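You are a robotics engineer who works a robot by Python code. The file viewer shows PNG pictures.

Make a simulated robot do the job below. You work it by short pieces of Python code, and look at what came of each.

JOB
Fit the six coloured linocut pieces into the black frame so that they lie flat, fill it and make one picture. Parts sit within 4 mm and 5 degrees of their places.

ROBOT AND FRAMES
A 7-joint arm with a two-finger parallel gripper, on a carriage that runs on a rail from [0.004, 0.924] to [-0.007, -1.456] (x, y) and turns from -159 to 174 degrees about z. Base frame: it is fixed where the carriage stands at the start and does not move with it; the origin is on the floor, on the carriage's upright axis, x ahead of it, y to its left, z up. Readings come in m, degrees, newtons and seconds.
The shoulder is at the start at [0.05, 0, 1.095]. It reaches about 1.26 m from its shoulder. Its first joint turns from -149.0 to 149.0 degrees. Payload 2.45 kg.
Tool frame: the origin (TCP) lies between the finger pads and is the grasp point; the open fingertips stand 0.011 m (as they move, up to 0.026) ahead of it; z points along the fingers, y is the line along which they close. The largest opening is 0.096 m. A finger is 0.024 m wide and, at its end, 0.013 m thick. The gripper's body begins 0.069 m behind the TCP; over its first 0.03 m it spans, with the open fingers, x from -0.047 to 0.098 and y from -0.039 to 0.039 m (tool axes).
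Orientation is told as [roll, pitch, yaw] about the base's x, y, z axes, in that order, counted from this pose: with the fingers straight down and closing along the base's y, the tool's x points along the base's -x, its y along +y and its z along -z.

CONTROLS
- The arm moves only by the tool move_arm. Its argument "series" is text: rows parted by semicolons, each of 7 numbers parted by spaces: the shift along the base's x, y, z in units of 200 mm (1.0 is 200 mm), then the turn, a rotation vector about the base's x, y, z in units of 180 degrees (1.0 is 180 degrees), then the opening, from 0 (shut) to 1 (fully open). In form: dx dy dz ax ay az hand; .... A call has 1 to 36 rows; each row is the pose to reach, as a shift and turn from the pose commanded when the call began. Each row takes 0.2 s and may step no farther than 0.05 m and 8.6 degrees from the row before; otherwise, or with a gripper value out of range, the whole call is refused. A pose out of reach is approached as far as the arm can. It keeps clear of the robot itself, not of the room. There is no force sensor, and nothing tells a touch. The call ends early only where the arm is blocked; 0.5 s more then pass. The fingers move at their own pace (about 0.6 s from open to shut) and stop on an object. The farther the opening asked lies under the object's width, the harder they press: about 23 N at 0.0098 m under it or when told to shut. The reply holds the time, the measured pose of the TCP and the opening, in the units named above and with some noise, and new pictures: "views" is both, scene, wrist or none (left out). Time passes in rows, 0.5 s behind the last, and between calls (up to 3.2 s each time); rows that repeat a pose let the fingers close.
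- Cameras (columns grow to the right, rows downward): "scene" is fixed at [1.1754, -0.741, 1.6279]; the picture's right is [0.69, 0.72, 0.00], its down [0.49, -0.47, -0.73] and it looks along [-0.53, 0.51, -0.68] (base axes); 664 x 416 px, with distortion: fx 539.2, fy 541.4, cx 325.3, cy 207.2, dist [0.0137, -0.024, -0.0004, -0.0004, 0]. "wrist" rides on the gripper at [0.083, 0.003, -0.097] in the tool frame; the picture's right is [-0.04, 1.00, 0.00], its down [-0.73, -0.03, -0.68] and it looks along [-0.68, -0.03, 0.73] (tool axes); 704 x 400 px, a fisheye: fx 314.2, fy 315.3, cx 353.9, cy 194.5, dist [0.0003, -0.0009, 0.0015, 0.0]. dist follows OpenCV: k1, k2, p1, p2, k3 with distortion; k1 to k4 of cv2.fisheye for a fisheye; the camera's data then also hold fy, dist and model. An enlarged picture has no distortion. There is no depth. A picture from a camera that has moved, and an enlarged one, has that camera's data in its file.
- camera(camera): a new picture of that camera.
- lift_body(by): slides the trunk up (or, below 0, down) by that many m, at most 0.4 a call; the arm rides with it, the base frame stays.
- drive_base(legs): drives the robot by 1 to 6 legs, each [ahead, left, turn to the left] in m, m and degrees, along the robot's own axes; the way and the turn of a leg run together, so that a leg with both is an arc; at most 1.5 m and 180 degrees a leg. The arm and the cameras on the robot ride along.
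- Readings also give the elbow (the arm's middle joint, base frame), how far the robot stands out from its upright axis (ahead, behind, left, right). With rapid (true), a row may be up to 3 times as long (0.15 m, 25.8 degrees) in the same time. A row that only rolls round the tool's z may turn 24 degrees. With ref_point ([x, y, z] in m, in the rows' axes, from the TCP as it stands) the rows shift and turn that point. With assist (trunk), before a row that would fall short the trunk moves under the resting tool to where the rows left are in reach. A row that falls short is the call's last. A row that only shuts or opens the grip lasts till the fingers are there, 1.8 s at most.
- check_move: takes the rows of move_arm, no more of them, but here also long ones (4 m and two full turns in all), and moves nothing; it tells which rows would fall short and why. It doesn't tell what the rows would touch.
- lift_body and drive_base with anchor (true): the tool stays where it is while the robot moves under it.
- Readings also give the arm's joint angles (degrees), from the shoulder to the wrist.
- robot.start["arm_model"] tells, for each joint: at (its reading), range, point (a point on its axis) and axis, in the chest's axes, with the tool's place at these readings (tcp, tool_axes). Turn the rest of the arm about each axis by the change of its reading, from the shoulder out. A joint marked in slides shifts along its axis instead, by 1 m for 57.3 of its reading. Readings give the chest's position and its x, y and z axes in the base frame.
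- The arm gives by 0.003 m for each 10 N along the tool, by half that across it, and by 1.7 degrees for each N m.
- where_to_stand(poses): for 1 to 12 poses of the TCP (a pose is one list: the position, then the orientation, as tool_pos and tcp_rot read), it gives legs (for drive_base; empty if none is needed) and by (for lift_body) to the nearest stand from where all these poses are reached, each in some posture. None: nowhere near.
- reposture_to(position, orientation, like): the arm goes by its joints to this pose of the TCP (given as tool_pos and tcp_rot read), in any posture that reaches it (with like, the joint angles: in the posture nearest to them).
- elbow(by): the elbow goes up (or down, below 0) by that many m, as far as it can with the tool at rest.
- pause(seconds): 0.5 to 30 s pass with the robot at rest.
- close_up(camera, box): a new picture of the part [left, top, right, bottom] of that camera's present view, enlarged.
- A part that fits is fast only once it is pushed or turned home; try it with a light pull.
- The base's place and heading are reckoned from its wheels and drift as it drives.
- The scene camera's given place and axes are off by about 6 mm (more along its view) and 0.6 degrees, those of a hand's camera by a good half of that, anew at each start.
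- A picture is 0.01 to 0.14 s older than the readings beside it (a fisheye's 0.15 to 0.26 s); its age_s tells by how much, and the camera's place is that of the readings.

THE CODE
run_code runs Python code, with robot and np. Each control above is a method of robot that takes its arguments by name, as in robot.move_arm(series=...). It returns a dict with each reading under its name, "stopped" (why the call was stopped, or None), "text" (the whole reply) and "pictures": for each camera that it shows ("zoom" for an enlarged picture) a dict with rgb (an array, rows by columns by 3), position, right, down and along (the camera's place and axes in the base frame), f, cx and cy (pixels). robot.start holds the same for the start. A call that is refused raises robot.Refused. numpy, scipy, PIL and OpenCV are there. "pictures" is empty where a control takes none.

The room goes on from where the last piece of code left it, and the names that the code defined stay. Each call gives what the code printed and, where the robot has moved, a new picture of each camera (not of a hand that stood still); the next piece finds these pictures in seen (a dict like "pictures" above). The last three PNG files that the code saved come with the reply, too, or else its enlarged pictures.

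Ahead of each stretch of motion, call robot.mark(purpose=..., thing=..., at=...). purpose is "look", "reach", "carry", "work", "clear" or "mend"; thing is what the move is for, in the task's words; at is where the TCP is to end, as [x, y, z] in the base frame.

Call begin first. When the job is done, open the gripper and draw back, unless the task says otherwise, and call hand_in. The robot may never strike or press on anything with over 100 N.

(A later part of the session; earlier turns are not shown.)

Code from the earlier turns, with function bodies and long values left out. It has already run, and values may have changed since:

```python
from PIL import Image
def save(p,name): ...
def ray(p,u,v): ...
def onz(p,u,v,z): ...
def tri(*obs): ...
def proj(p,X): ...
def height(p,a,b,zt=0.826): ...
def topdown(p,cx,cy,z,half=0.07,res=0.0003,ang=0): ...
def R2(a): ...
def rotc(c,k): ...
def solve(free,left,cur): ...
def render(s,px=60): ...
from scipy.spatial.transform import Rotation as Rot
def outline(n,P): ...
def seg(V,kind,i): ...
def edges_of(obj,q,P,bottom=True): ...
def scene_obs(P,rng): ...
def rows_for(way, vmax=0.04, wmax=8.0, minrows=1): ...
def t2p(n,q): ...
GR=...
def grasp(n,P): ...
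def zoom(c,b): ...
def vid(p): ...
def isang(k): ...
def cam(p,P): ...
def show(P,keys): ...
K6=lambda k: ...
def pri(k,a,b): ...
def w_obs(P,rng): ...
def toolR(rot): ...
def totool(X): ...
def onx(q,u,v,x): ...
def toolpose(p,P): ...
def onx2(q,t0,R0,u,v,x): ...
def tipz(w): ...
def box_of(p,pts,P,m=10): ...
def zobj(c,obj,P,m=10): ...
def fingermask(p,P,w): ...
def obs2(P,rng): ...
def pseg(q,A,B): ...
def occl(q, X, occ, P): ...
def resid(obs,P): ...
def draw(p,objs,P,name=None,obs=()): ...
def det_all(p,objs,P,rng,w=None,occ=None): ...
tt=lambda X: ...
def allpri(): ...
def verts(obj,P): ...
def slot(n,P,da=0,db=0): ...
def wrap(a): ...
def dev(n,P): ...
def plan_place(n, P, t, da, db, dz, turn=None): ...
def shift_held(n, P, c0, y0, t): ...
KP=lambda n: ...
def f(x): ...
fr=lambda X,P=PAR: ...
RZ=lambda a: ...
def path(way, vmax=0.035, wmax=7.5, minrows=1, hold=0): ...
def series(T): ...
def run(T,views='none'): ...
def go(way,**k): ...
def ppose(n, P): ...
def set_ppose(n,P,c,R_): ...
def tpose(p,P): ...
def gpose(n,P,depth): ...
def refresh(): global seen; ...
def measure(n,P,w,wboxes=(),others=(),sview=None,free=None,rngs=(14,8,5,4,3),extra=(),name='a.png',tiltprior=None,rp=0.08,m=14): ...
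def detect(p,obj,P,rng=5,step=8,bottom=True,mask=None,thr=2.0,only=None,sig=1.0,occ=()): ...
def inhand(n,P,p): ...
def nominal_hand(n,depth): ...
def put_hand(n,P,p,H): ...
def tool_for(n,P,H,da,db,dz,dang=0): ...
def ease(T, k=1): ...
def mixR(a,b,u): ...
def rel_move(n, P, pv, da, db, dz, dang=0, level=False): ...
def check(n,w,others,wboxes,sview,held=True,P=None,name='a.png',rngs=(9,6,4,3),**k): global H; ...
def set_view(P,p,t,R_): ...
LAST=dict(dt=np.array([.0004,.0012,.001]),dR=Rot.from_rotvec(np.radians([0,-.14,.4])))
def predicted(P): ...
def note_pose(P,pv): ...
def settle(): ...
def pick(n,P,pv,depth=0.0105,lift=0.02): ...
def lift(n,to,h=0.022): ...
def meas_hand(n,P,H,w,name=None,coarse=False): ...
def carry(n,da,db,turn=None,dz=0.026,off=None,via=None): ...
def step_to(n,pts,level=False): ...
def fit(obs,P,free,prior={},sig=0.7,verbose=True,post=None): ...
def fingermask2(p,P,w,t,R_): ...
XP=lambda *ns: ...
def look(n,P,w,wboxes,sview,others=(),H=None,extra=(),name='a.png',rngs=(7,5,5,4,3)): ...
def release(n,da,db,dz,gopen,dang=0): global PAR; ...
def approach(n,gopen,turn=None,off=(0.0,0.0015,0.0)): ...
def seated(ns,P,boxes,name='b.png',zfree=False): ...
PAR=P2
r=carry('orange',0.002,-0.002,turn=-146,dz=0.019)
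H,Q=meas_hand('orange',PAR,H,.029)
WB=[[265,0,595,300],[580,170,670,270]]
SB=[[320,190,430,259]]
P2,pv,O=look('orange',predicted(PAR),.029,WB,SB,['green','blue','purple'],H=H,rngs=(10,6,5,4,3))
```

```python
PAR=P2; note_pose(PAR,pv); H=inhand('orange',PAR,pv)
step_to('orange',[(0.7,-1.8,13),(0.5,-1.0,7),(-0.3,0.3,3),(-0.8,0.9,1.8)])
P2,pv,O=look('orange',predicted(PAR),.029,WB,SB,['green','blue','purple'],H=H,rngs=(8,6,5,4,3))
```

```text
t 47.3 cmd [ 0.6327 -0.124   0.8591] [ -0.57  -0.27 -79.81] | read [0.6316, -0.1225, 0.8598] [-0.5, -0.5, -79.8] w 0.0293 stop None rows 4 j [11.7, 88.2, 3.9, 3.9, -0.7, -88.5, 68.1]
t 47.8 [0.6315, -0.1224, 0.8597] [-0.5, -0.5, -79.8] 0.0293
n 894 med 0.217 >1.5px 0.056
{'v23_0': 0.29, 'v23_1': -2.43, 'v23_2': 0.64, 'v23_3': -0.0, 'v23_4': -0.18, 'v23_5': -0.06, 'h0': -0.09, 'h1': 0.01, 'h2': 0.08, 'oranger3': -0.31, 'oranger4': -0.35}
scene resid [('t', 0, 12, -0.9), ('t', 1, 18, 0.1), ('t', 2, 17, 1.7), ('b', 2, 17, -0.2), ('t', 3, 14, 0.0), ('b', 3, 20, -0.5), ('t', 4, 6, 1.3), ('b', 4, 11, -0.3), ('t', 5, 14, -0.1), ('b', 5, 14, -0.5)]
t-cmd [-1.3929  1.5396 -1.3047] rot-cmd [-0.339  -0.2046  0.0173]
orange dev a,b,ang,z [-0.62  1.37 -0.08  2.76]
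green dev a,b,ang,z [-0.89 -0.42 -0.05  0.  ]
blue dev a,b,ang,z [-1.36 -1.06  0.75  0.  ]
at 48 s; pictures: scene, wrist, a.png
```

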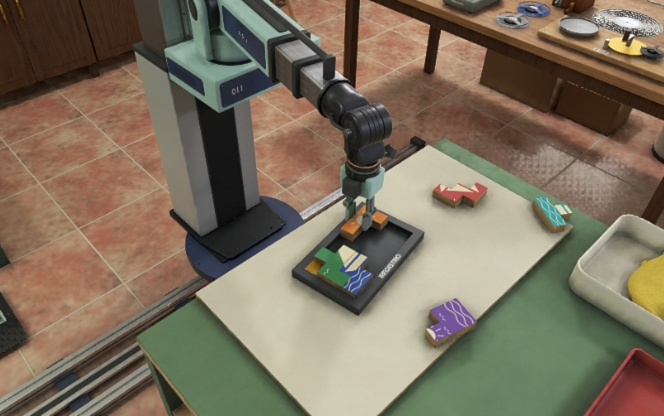

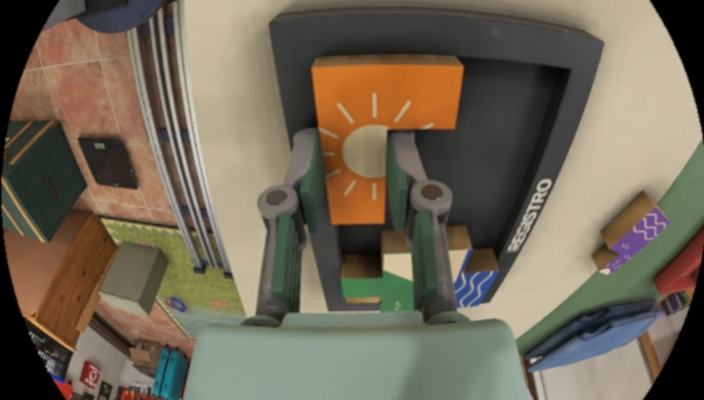

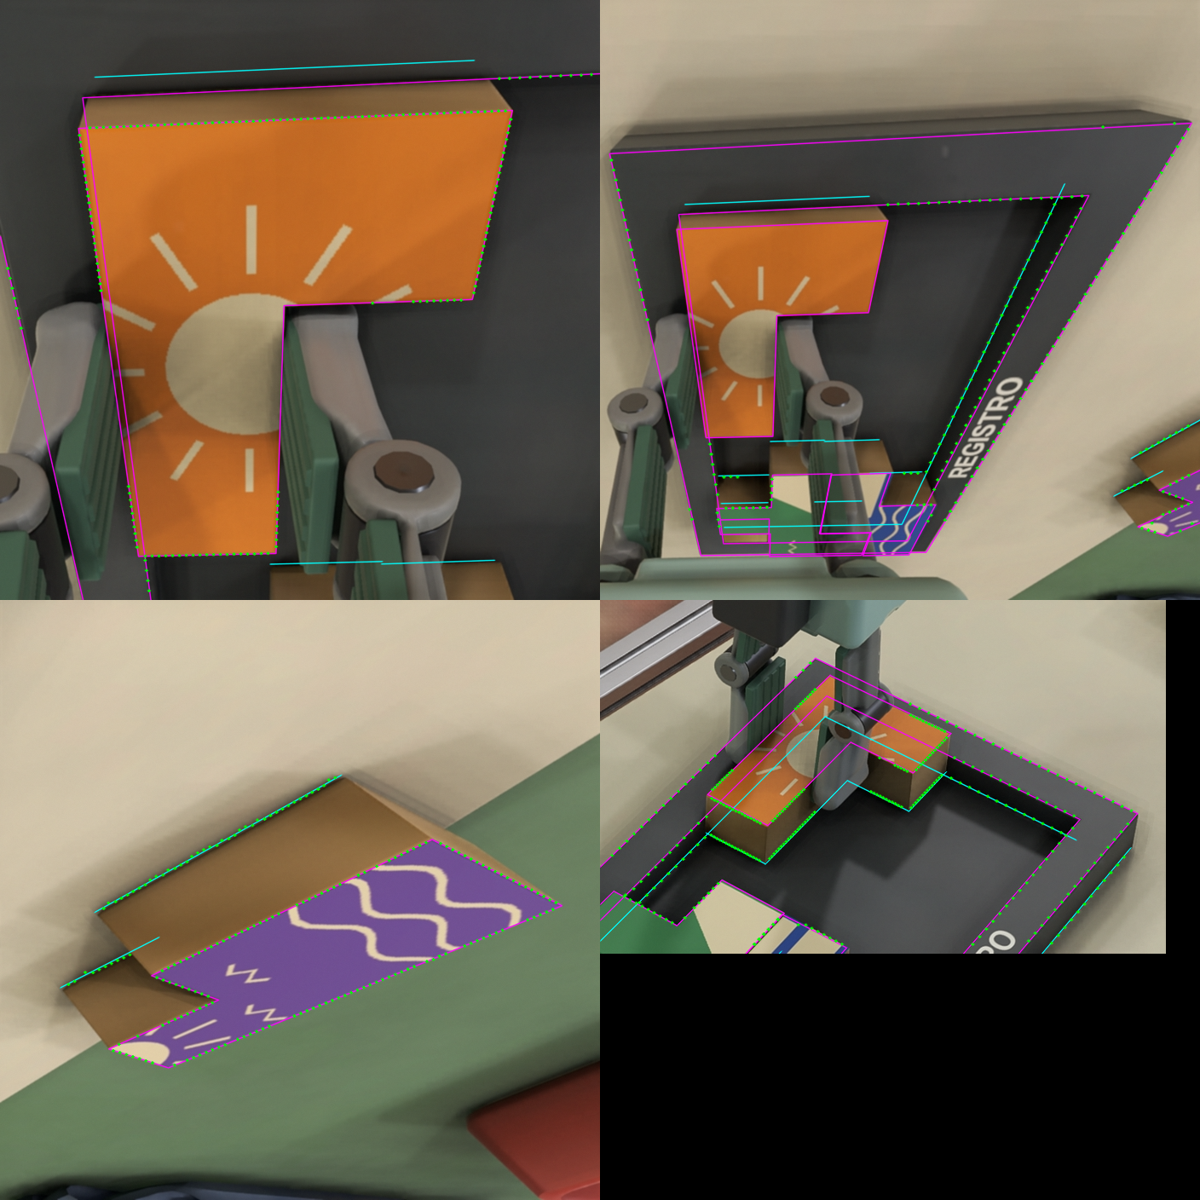

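```python
PAR=P2; note_pose(PAR,pv)
release('orange',-0.9,1.25,1.3,0.042)
GR['purple']=((2.6,6.0),0,2)
approach('purple',0.078,turn=154,off=(-0.0003,0.002,0))
P3,O3=seated(['green','blue','orange'],PAR,[[288,238,398,307],[325,195,435,264]]); PAR=P3
LAST.update(dt=np.array([-.0003,.002,.0]),dR=Rot.identity())
```

```text
t 48.3 cmd [ 0.6325 -0.1242  0.8577] [ -0.57  -0.27 -79.73] | read [0.6327, -0.1244, 0.8587] [-0.5, -0.5, -79.8] w 0.0293 stop None rows 2 j [11.7, 88.1, 3.9, 3.9, -0.6, -88.4, 68.1]
t 50.2 cmd [ 0.6325 -0.1242  0.8957] [ -0.57  -0.27 -79.73] | read [0.6322, -0.1231, 0.897] [-0.5, -0.5, -79.8] w 0.0423 stop None rows 4 j [11.7, 91.7, 3.9, 3.9, -0.6, -92.0, 68.0]
turn 154.2412414812065 every row is in reach
t 55.0 cmd [ 0.9079 -0.1813  0.8707] [ 0.    0.   74.51] | read [0.908, -0.1805, 0.8713] [0.0, 0.3, 74.4] w 0.0786 stop None rows 21 j [11.8, 89.6, 11.9, 11.9, -0.2, -89.4, -86.3]
t 55.5 [0.9078, -0.1803, 0.8715] [-0.1, 0.3, 74.4] 0.0786
{'fx': 686.78, 'fy': -173.43, 'fa': 10.41}
green [-0.94 -0.36 -0.07  0.  ]
blue [-1.4  -1.04  0.71  0.  ]
orange [-0.83  1.04 -0.    0.  ]
at 56 s; pictures: scene, wrist, b.png
```

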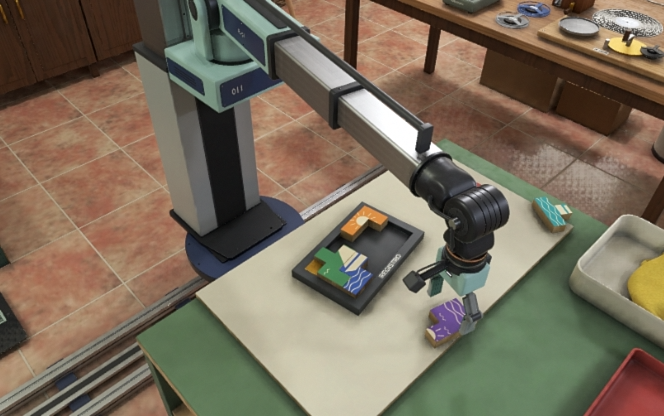

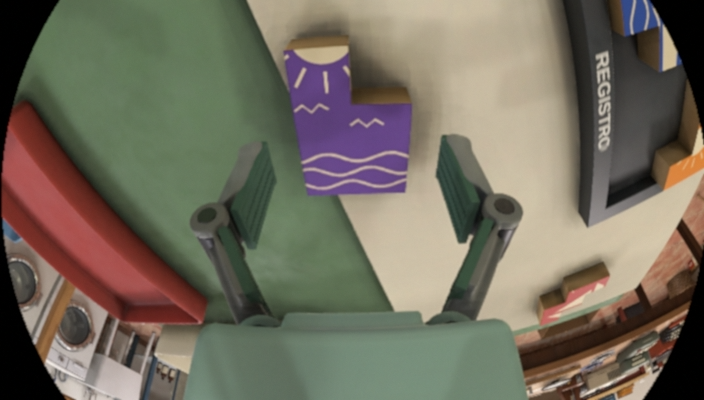

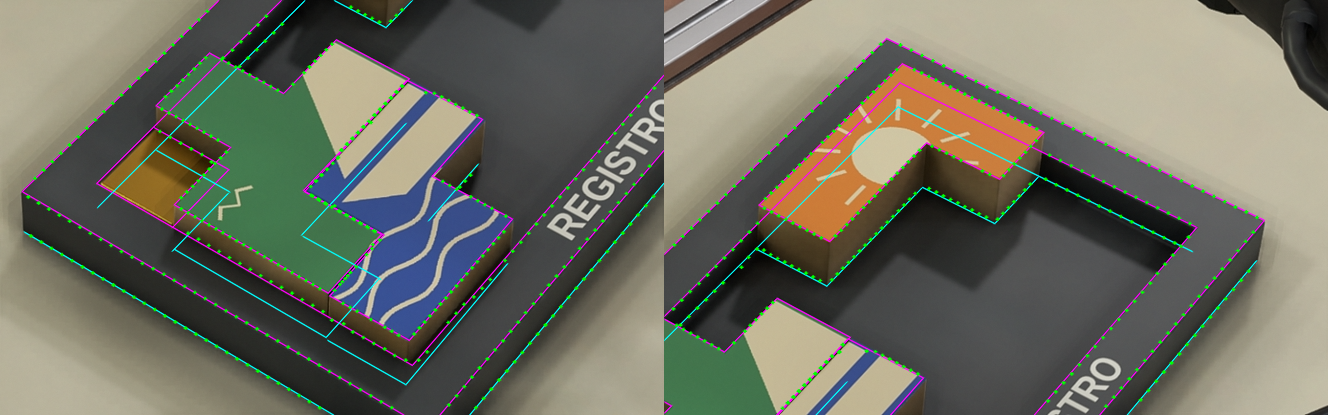

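```python
GR['purple']=((2.68,6.0),0,2)
P2,pv,O=look('purple',predicted(PAR),.078,[[560,0,704,235],[530,255,620,330]],[],['red','orange','blue','green'],rngs=(14,8,5,4,3))
t,R_=tpose(pv,P2); gp,gR=gpose('purple',P2,0.0105); d=(gp-t)*1000; print('to go',d,np.degrees((gR*R_.inv()).as_rotvec()))
assert np.abs(d[:2]).max()<4.5 and -28.5<d[2]<-23.5
PAR=P2; note_pose(PAR,pv)
c1,R1,r=pick('purple',PAR,pv); refresh()
H,Q=meas_hand('purple',PAR,nominal_hand('purple',0.0105),.059,coarse=True)
assert 0.057<r['gripper_width']<0.061
lift('purple',tool_for('purple',PAR,H,0,0,0.001)[0])
H,Q=meas_hand('purple',PAR,H,.059,'b.png',coarse=True)
```

```text
n 826 med 0.326 >1.5px 0.075
{'v24_0': 0.81, 'v24_1': 0.64, 'v24_2': 1.87, 'v24_3': 0.04, 'v24_4': 0.09, 'v24_5': -0.08, 'purpler3': 0.0, 'purpler4': 0.0}
scene resid []
t-cmd [-1.0157  2.2778 -0.6857] rot-cmd [-0.0746 -0.0621  0.0165]
orange dev a,b,ang,z [-0.83  1.04 -0.    0.  ]
blue dev a,b,ang,z [-1.4  -1.04  0.71  0.  ]
green dev a,b,ang,z [-0.94 -0.36 -0.07  0.  ]
to go [  1.3568   2.0355 -25.3143] [ 0.0746  0.0621 -0.0165]
t 57.7 cmd [ 0.9092 -0.1793  0.8454] [ 0.    0.   74.49] | read [0.9098, -0.1781, 0.8465] [0.0, 0.3, 74.4] w 0.0592 stop None rows 7 j [11.7, 87.9, 12.0, 12.0, -0.2, -87.8, -86.0]
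in hand: off [-0.2  -0.12 10.75] rot [ 0.09 -0.06 -0.01] n 265 rms 0.51
t 58.8 cmd [ 0.9092 -0.1793  0.8674] [ 0.    0.   74.49] | read [0.9088, -0.1794, 0.8674] [0.0, 0.3, 74.4] w 0.0592 stop None rows 3 j [11.7, 89.3, 12.0, 12.0, -0.2, -89.2, -86.1]
in hand: off [-0.24 -0.11 10.82] rot [ 0.05 -0.01 -0.02] n 222 rms 0.41
at 59 s; pictures: scene, wrist, a.png, b.png
```

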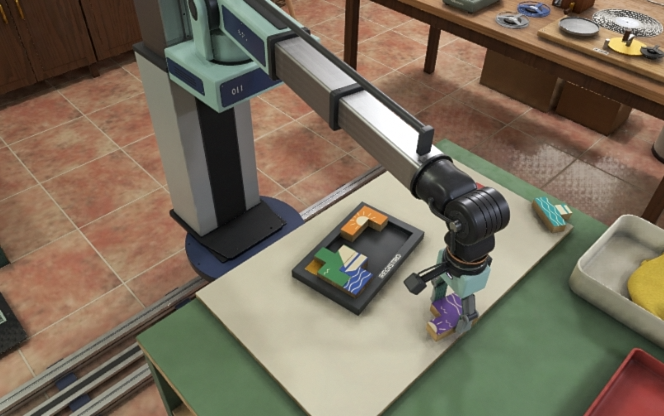

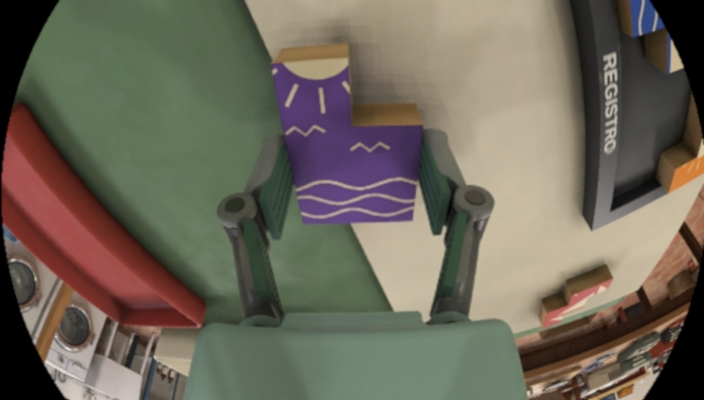

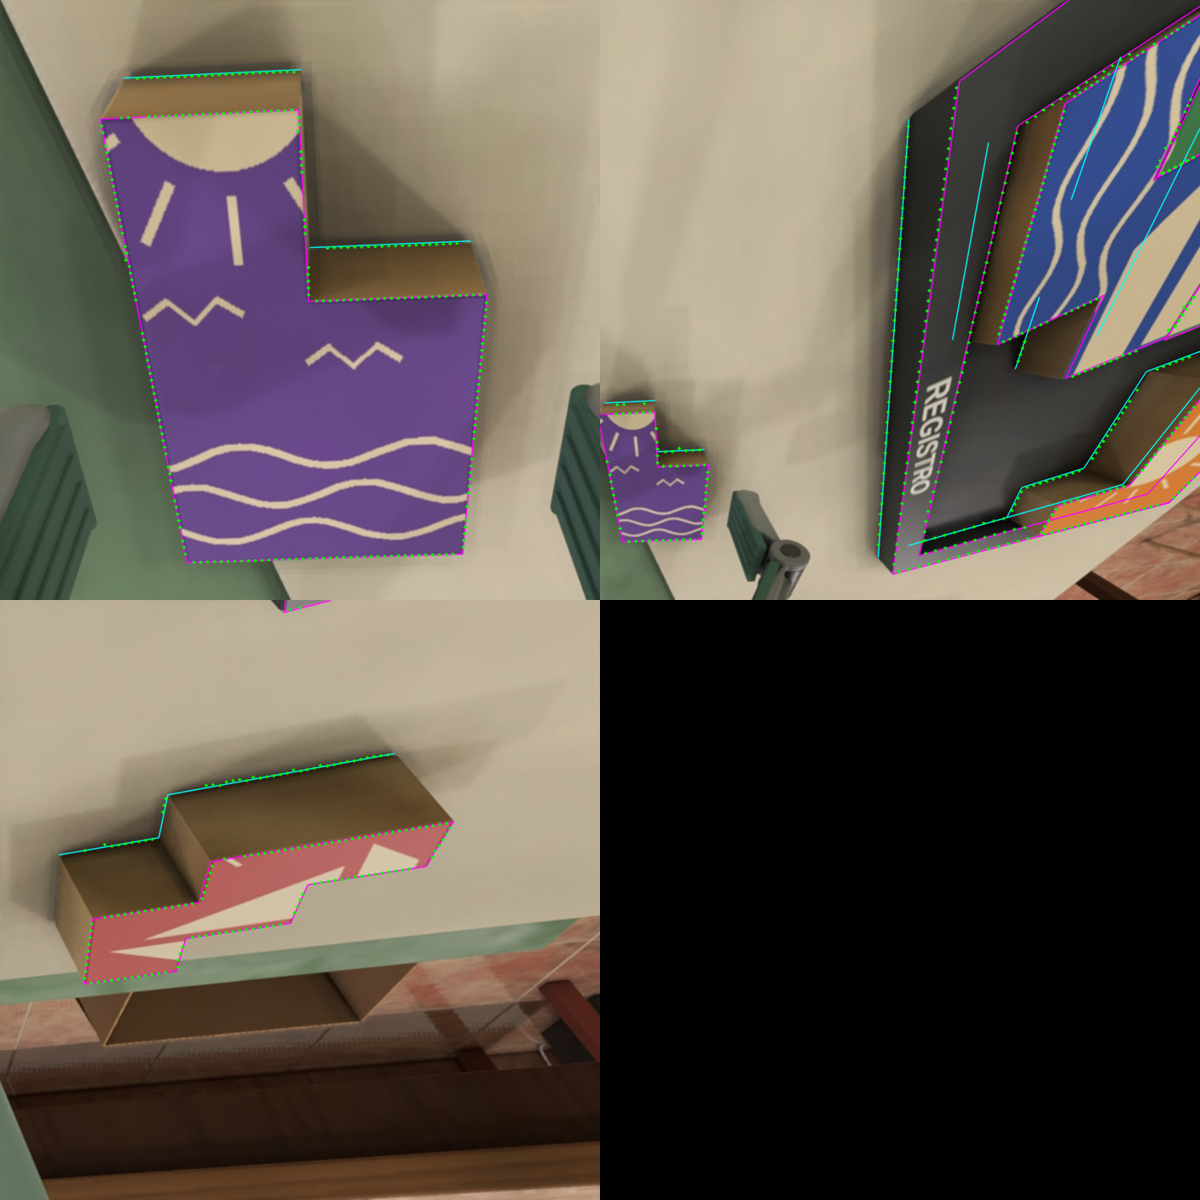

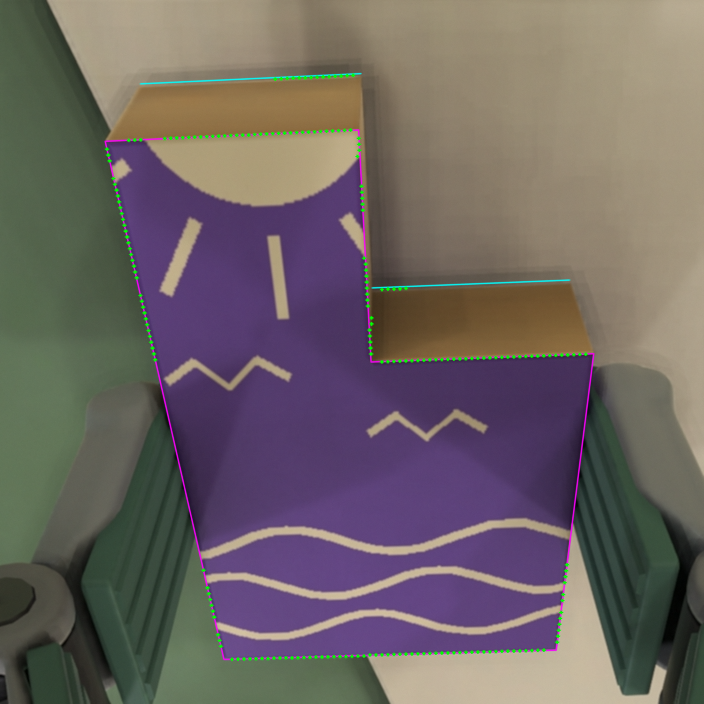

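```python
OFF=np.array([-0.0011,0.0018,-0.0018])
r=carry('purple',-0.0002,-0.001,dz=0.0265)
H,Q=meas_hand('purple',PAR,H,.059)
LAST.update(dt=OFF.copy(),dR=Rot.identity())
WB=[[60,0,480,200],[540,140,680,290]]; SB=[[335,200,445,269]]
P2,pv,O=look('purple',predicted(PAR),.059,WB,SB,['green','blue','orange','red'],H=H,rngs=(10,6,5,4,3),extra=XP('orange'))
```

```text
turn -64.05657522186252 rows 11
t 61.6 cmd [ 0.6946 -0.0986  0.8806] [-0.05  0.01 10.44] | read [0.6943, -0.0978, 0.8817] [0.1, 0.0, 10.4] w 0.0592 stop None rows 11 j [8.7, 90.3, 5.5, 5.5, 0.1, -90.3, -19.2]
t 62.1 [0.6945, -0.098, 0.8819] [0.1, 0.0, 10.4] 0.0592
in hand: off [-0.21 -0.13 10.75] rot [ 0.19 -0.04 -0.01] n 264 rms 0.49
n 1261 med 0.4 >1.5px 0.07
{'v27_0': 1.39, 'v27_1': -1.54, 'v27_2': -0.27, 'v27_3': -0.16, 'v27_4': 0.16, 'v27_5': -0.15, 'h0': -0.03, 'h1': 0.02, 'h2': 0.06, 'purpler3': 0.43, 'purpler4': -0.22}
scene resid [('t', 1, 3, 0.2), ('t', 2, 14, 0.2), ('t', 3, 24, 0.0), ('b', 3, 38, -0.6), ('t', 4, 30, 0.0), ('b', 4, 30, -0.4), ('t', 5, 11, -0.4)]
t-cmd [-0.8028  0.987  -0.6309] rot-cmd [ 0.2911 -0.2178  0.3297]
purple dev a,b,ang,z [ 0.02 -1.8   0.35 27.65]
green dev a,b,ang,z [-0.94 -0.36 -0.07  0.  ]
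blue dev a,b,ang,z [-1.4  -1.04  0.71  0.  ]
orange dev a,b,ang,z [-0.47  0.77  0.03  0.  ]
at 62 s; pictures: scene, wrist, a.png
```

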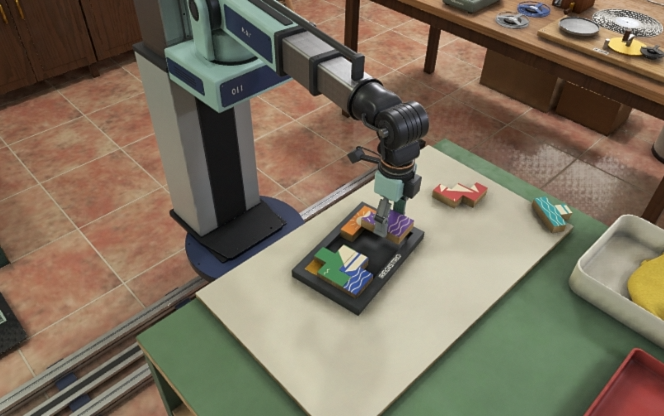

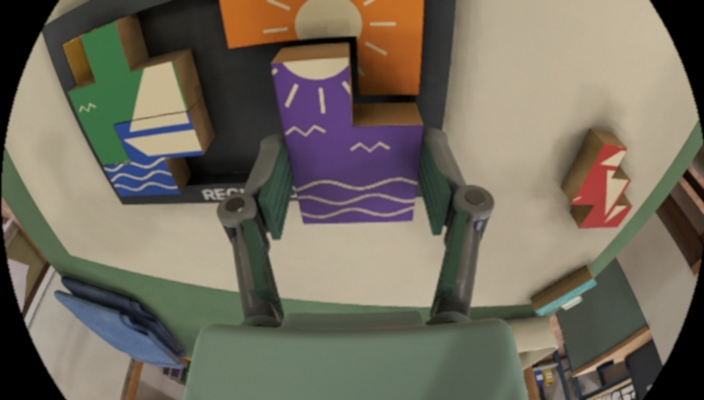

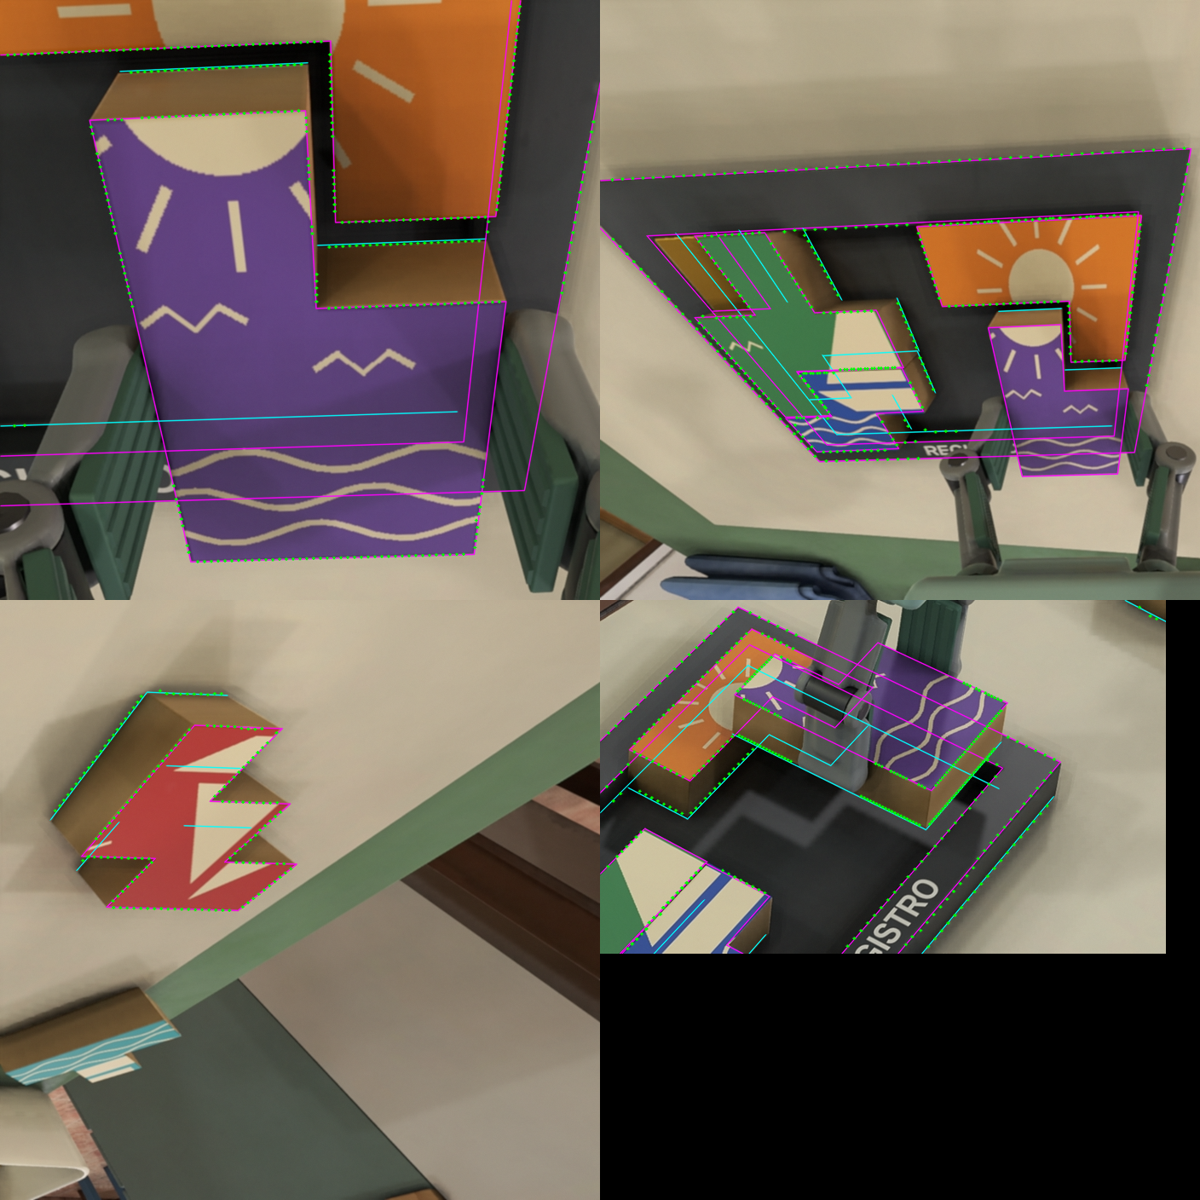

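```python
PAR=P2; note_pose(PAR,pv); H=inhand('purple',PAR,pv)
step_to('purple',[(-0.1,-1.5,24),(-0.15,-1.2,19),(-0.15,-0.9,14),(-0.15,-0.6,9),(-0.15,0.1,4),(-0.15,0.7,1.7)])
P2,pv,O=look('purple',predicted(PAR),.059,WB,SB,['green','blue','orange','red'],H=H,rngs=(8,6,5,4,3),extra=XP('orange'))
```

```text
t 63.8 cmd [ 0.694  -0.0962  0.8546] [-0.05  0.01 10.09] | read [0.6942, -0.096, 0.8552] [0.0, 0.0, 10.3] w 0.0592 stop None rows 6 j [8.5, 88.0, 5.5, 5.5, 0.0, -88.0, -18.5]
t 64.3 [0.6942, -0.096, 0.8551] [0.0, 0.0, 10.2] 0.0592
n 1239 med 0.386 >1.5px 0.096
{'v28_0': 0.71, 'v28_1': -2.22, 'v28_2': 1.72, 'v28_3': -0.0, 'v28_4': 0.16, 'v28_5': -0.15, 'h0': -0.11, 'h1': 0.01, 'h2': 0.14, 'purpler3': 0.42, 'purpler4': -0.13}
scene resid [('t', 1, 3, -0.3), ('t', 2, 13, 0.2), ('t', 3, 22, -0.0), ('b', 3, 36, -0.5), ('t', 4, 30, -0.0), ('t', 5, 9, -0.7)]
t-cmd [-0.6157  1.1973 -1.0461] rot-cmd [ 0.2833 -0.1245  0.188 ]
purple dev a,b,ang,z [-0.07  0.89 -0.14  1.42]
green dev a,b,ang,z [-0.94 -0.36 -0.07  0.  ]
blue dev a,b,ang,z [-1.4  -1.04  0.71  0.  ]
orange dev a,b,ang,z [-0.36  0.93  0.04  0.  ]
at 64 s; pictures: scene, wrist, a.png
```

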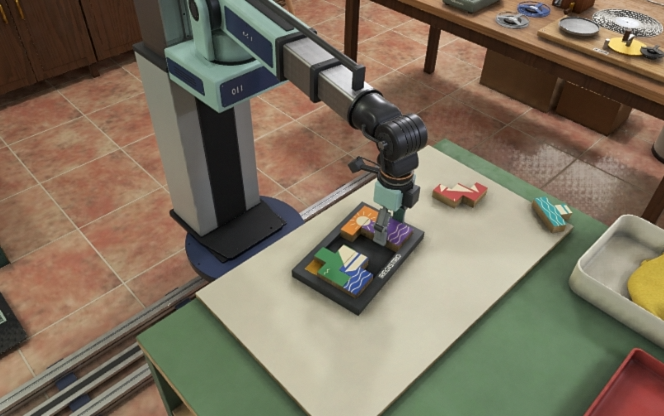

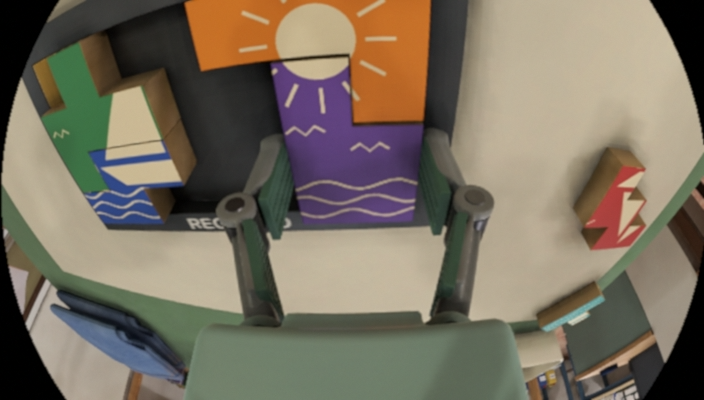

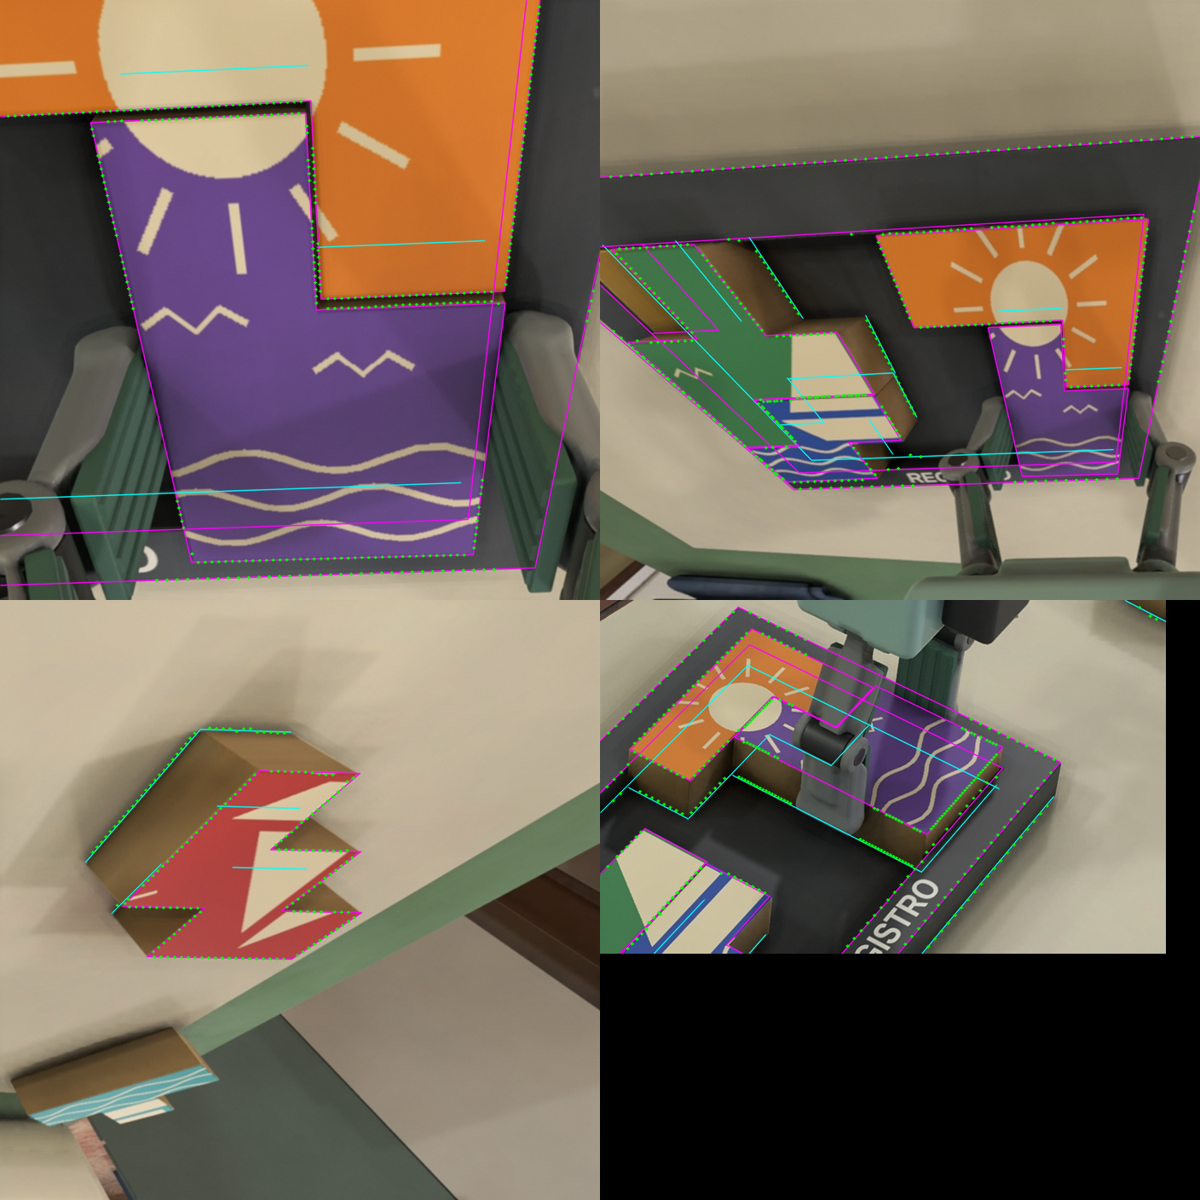

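```python
PAR=P2; note_pose(PAR,pv)
release('purple',-0.2,1.15,1.2,0.072)
approach('red',0.078,turn=85,off=(-0.0006,0.0015,-0.0005))
P3,O3=seated(['green','blue','orange','purple'],PAR,[[288,238,398,307],[325,195,435,264]]); PAR=P3
LAST.update(dt=np.array([-.0006,.0015,-.0005]),dR=Rot.identity())
```

```text
t 64.8 cmd [ 0.6938 -0.096   0.8544] [-0.05  0.01 10.23] | read [0.6942, -0.0959, 0.8552] [-0.1, 0.1, 10.3] w 0.0592 stop None rows 2 j [8.4, 88.0, 5.5, 5.5, -0.1, -88.0, -18.5]
t 66.7 cmd [ 0.6938 -0.096   0.8924] [-0.05  0.01 10.23] | read [0.6938, -0.0956, 0.893] [0.0, 0.1, 10.1] w 0.0722 stop None rows 4 j [8.4, 91.3, 5.5, 5.5, -0.1, -91.3, -18.5]
turn 85.49728994804025 every row is in reach
t 69.8 cmd [0.727  0.1263 0.8712] [ 0.    0.   95.73] | read [0.7287, 0.1273, 0.8706] [-0.1, 0.3, 95.6] w 0.0781 stop None rows 13 j [-10.8, 89.4, 6.6, 6.6, -0.2, -89.3, -84.9]
t 70.3 [0.7288, 0.1272, 0.8707] [-0.1, 0.3, 95.6] 0.0781
{'fx': 686.73, 'fy': -173.52, 'fa': 10.47}
green [-0.94 -0.24 -0.07  0.  ]
blue [-1.41 -0.84  0.59  0.  ]
orange [-0.67  1.18 -0.11  0.  ]
purple [-0.13  1.34 -0.39  0.  ]
at 70 s; pictures: scene, wrist, b.png
```

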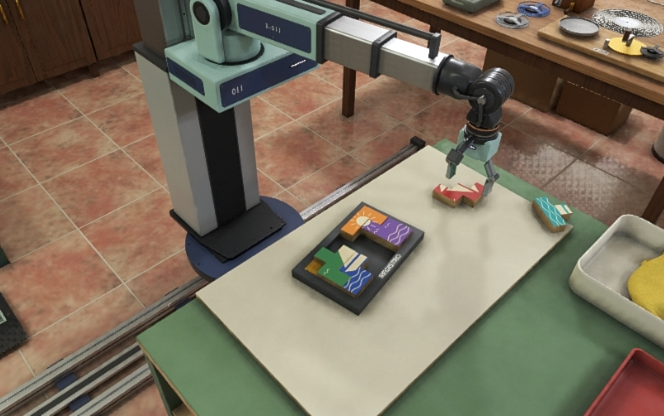

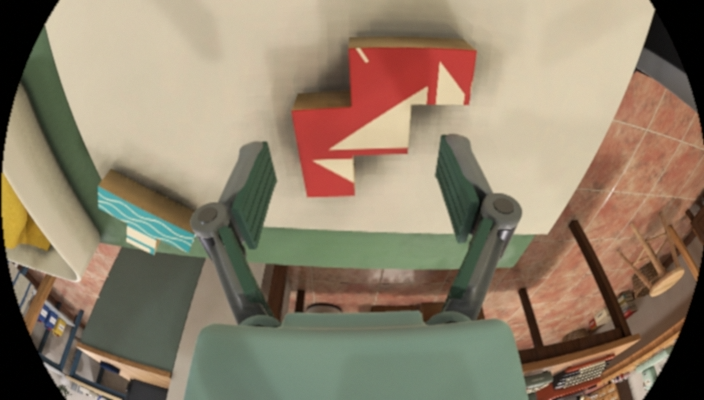

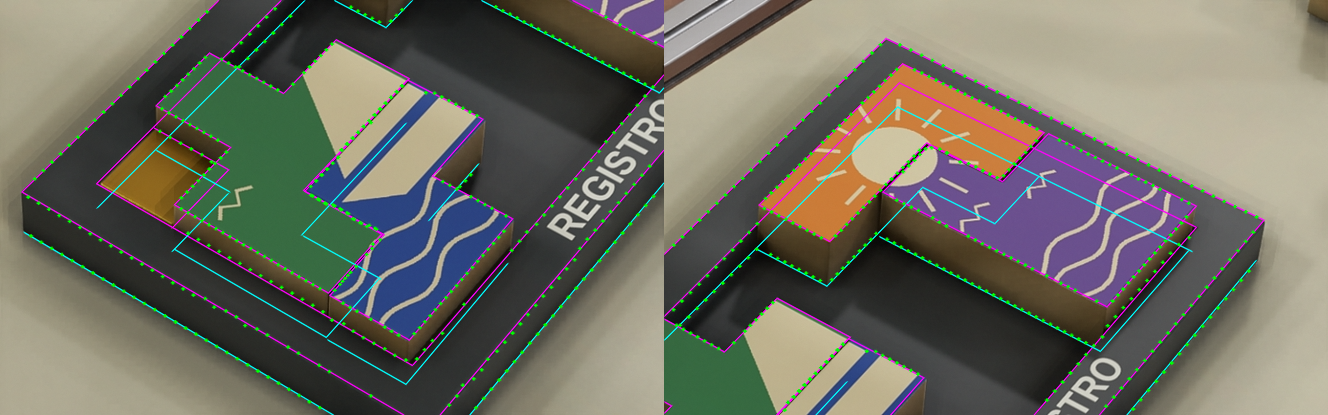

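```python
P2,pv,O=look('red',predicted(PAR),.078,[[85,160,205,265]],[],['teal'],rngs=(14,8,5,4,3))
t,R_=tpose(pv,P2); gp,gR=gpose('red',P2,0.0105); d=(gp-t)*1000; print('to go',d,np.degrees((gR*R_.inv()).as_rotvec()))
assert np.abs(d[:2]).max()<3.5 and -28.5<d[2]<-22.5
PAR=P2; note_pose(PAR,pv)
```

```text
n 414 med 0.215 >1.5px 0.014
{'v29_0': 1.41, 'v29_1': 0.77, 'v29_2': 2.9, 'v29_3': 0.03, 'v29_4': -0.04, 'v29_5': -0.13, 'redr3': 0.0, 'redr4': 0.0}
scene resid []
t-cmd [-2.1268  3.2242 -1.489 ] rot-cmd [-0.0712 -0.0798 -0.0171]
to go [  1.5268  -1.7242 -25.011 ] [0.0712 0.0798 0.0171]
at 70 s; pictures: a.png
```

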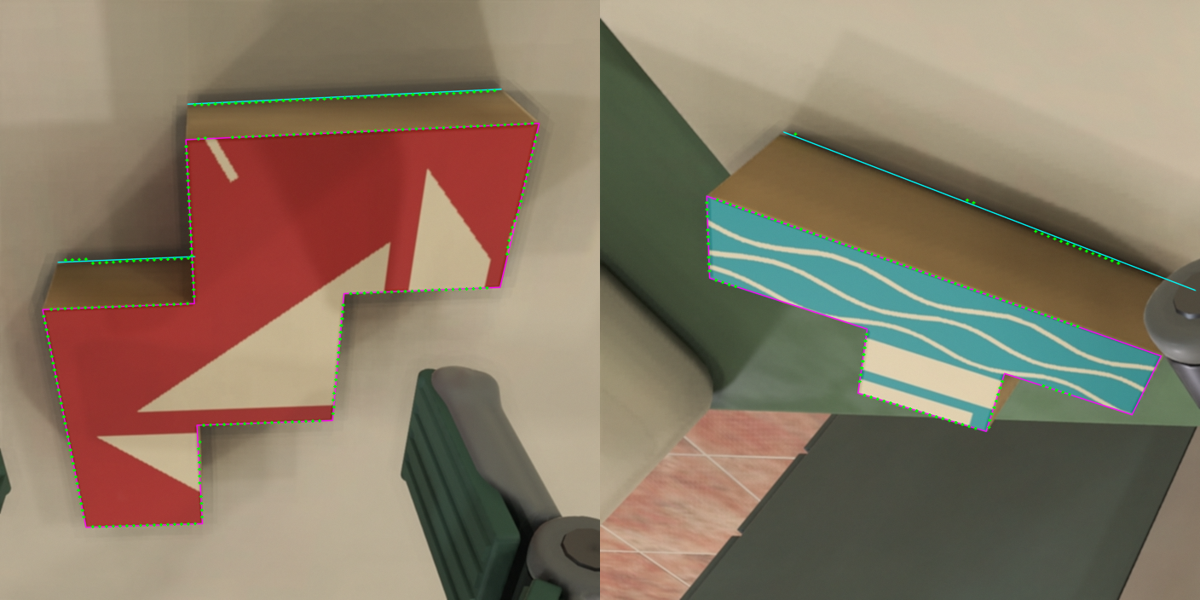

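```python
c1,R1,r=pick('red',PAR,pv); refresh()
H,Q=meas_hand('red',PAR,nominal_hand('red',0.0105),.059,coarse=True)
assert 0.057<r['gripper_width']<0.061
lift('red',tool_for('red',PAR,H,0,0,0.001)[0])
H,Q=meas_hand('red',PAR,H,.059,'b.png',coarse=True)
```

```text
t 72.5 cmd [0.7286 0.1246 0.8462] [ 0.    0.   95.75] | read [0.7289, 0.1252, 0.8464] [-0.1, 0.4, 95.5] w 0.0593 stop None rows 7 j [-10.5, 87.4, 6.6, 6.6, -0.3, -87.3, -85.0]
in hand: off [ 0.81 -0.1  10.38] rot [ 0.03 -0.34  0.11] n 303 rms 0.51
t 73.6 cmd [0.7286 0.1246 0.8682] [ 0.    0.   95.75] | read [0.7292, 0.1259, 0.8691] [-0.1, 0.3, 95.6] w 0.0593 stop None rows 3 j [-10.6, 89.2, 6.6, 6.6, -0.2, -89.1, -85.0]
in hand: off [ 0.78 -0.1  10.43] rot [-0.05 -0.24  0.11] n 259 rms 0.47
at 74 s; pictures: scene, wrist, b.png
```

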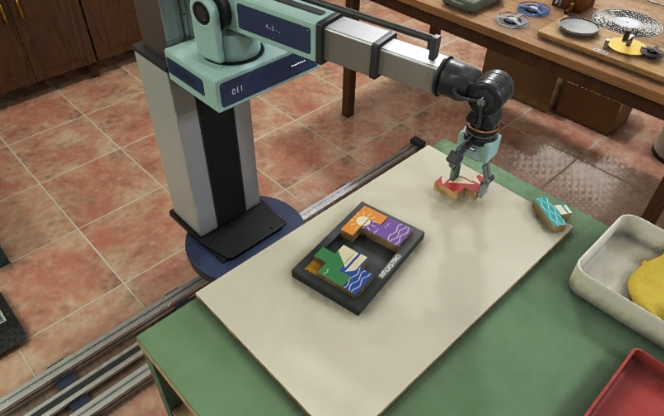

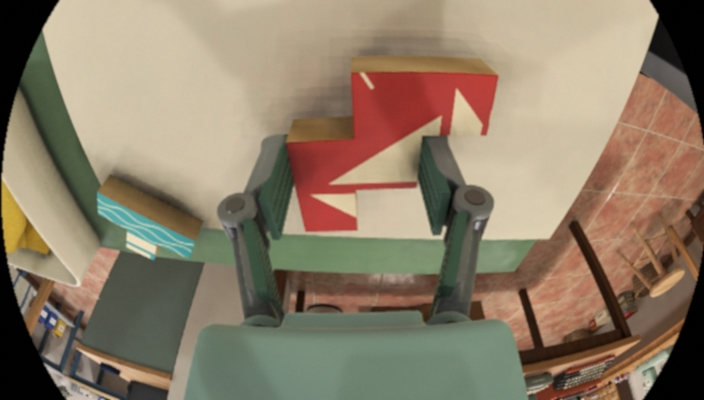

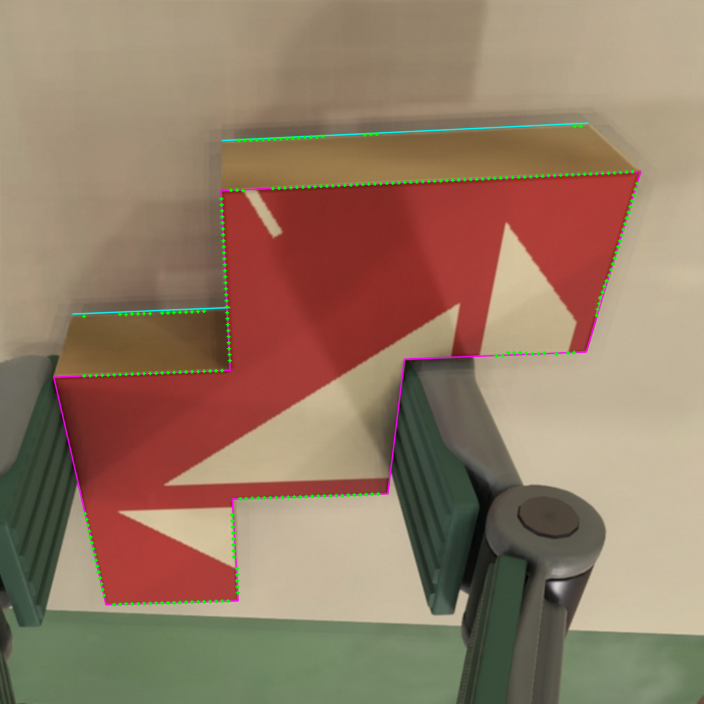

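```python
OFF=np.array([-0.0010,0.0012,-0.0012])
r=carry('red',-0.00075,0.0004,turn=-175,dz=0.0265)
H,Q=meas_hand('red',PAR,H,.059)
```

```text
turn -175.38633052437436 rows 25
t 79.1 cmd [ 0.6574 -0.1792  0.8803] [  0.05   0.24 -79.64] | read [0.6569, -0.1791, 0.8816] [0.0, 0.2, -79.7] w 0.0593 stop None rows 25 j [16.5, 90.3, 5.0, 5.0, 0.2, -90.4, 63.2]
t 79.6 [0.6568, -0.1791, 0.8815] [0.0, 0.2, -79.6] 0.0593
in hand: off [ 0.76 -0.08 10.54] rot [ 0.14 -0.32  0.17] n 311 rms 0.38
at 80 s; pictures: scene, wrist, 286_zoom.png
```

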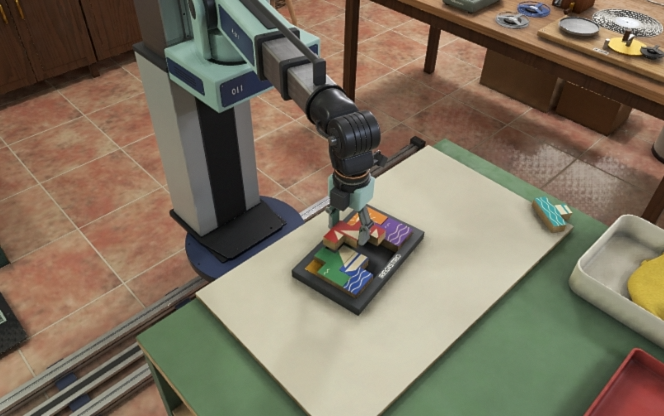

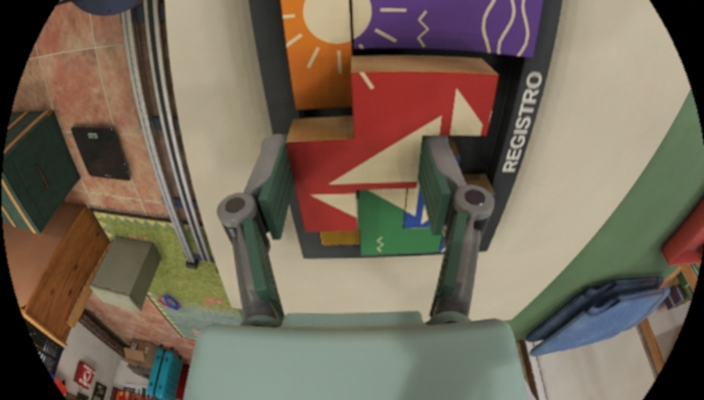

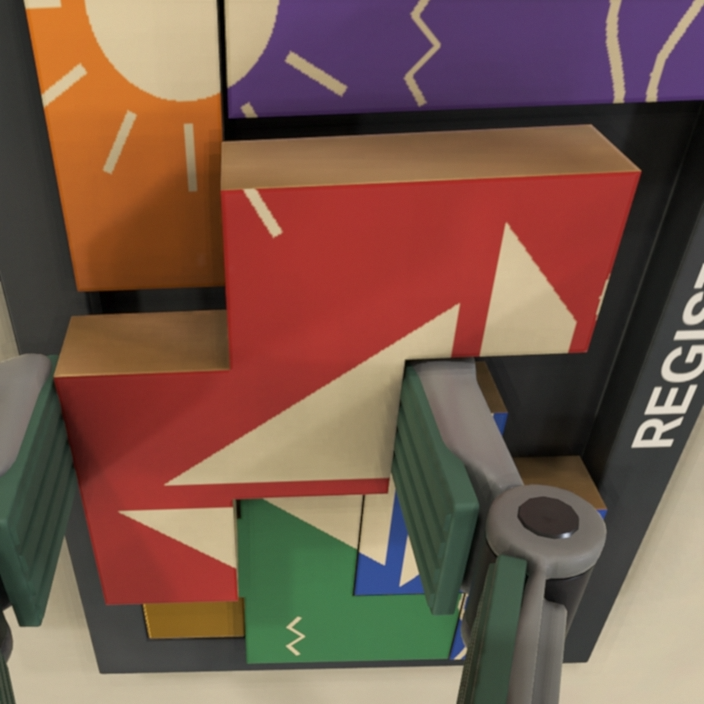

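```python
def gaps(n,P,others):
    # signed gaps between facing parallel edges (bottom ring of n against tops of the others and the rim)
    B=fr(verts(n,P)[1],P)[:,:2]; out=[]
    for ob in list(others)+['inn']:
        T=fr(verts(ob,P)[0],P)[:,:2]
        for i in range(len(B)):
            a,b=B[i],B[(i+1)%len(B)]; t=(b-a)/np.linalg.norm(b-a); nn=np.array([t[1],-t[0]])
            for j in range(len(T)):
                c,d=T[j],T[(j+1)%len(T)]; u=(d-c)/np.linalg.norm(d-c)
                if (t@u)*(1 if ob=='inn' else -1)<0.99: continue
                lo=max(0,min((c-a)@t,(d-a)@t)); hi=min((b-a)@t,max((c-a)@t,(d-a)@t))
                if hi-lo<8: continue
                g=[(c-(a+s_*t))@np.array([-u[1],u[0]])/(nn@np.array([-u[1],u[0]])) for s_ in(lo,hi)]
                if abs(g[0])<8: out.append((ob,('+a','+b','-a','-b')[int(round(np.arctan2(nn[1],nn[0])/np.pi*2))%4],round(float(g[0]),2),round(float(g[1]),2)))
    for o in sorted(out,key=lambda o:o[1]): print(o)
LAST.update(dt=OFF.copy(),dR=Rot.identity())
WB=[[245,0,570,265]]; SB=[[305,205,415,274],[288,238,398,307]]; NB=['green','blue','orange','purple']
P2,pv,O=look('red',predicted(PAR),.059,WB,SB,NB,H=H,rngs=(8,6,5,4,3),extra=XP(*NB))
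gaps('red',P2,NB)
Image.fromarray(np.hstack([zoom('wrist',[325,50,385,120])['rgb'],zoom('wrist',[330,180,390,245])['rgb']])).save('b.png')
```

```text
n 1834 med 0.3 >1.5px 0.068
{'v32_0': -1.53, 'v32_1': -2.54, 'v32_2': 0.52, 'v32_3': -0.19, 'v32_4': 0.13, 'v32_5': 0.05, 'h0': 0.01, 'h1': -0.02, 'h2': -0.01, 'redr3': -0.38, 'redr4': -0.43}
scene resid [('t', 0, 13, -0.4), ('t', 1, 7, 0.2), ('t', 2, 18, 0.3), ('t', 3, 12, 0.1), ('t', 4, 18, 0.4), ('b', 4, 18, -0.6), ('t', 5, 15, 0.2), ('b', 5, 16, -0.5), ('t', 6, 19, 0.4), ('b', 6, 18, -0.6), ('b', 7, 5, -0.5), ('t', 8, 10, 1.0), ('b', 8, 12, -0.5), ('t', 9, 12, 0.0), ('b', 9, 15, -0.4), ('t', 4, 11, 0.6), ('b', 4, 18, -0.6), ('t', 5, 6, 0.1), ('b', 5, 16, -0.5), ('t', 6, 4, 0.9), ('b', 6, 18, -0.5), ('b', 7, 5, -0.5), ('b', 8, 13, -0.5), ('b', 9, 13, -0.4)]
t-cmd [-1.5168  1.0513 -0.6136] rot-cmd [-0.345  -0.2251  0.2777]
red dev a,b,ang,z [-1.27  0.32  0.34 27.17]
green dev a,b,ang,z [-0.74 -0.31 -0.25  0.  ]
blue dev a,b,ang,z [-0.92 -0.82 -0.06  0.  ]
orange dev a,b,ang,z [-0.58  1.05 -0.05  0.  ]
purple dev a,b,ang,z [-0.12  0.94 -0.25  0.  ]
('green', '+a', 1.04, 1.34)
('orange', '+b', 1.8, 2.0)
('purple', '+b', 1.3, 1.91)
('orange', '-a', 0.07, 0.27)
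('inn', '-a', 0.12, 0.48)
('green', '-b', 0.89, 1.19)
('green', '-b', 1.2, 1.49)
at 80 s; pictures: a.png, b.png
```

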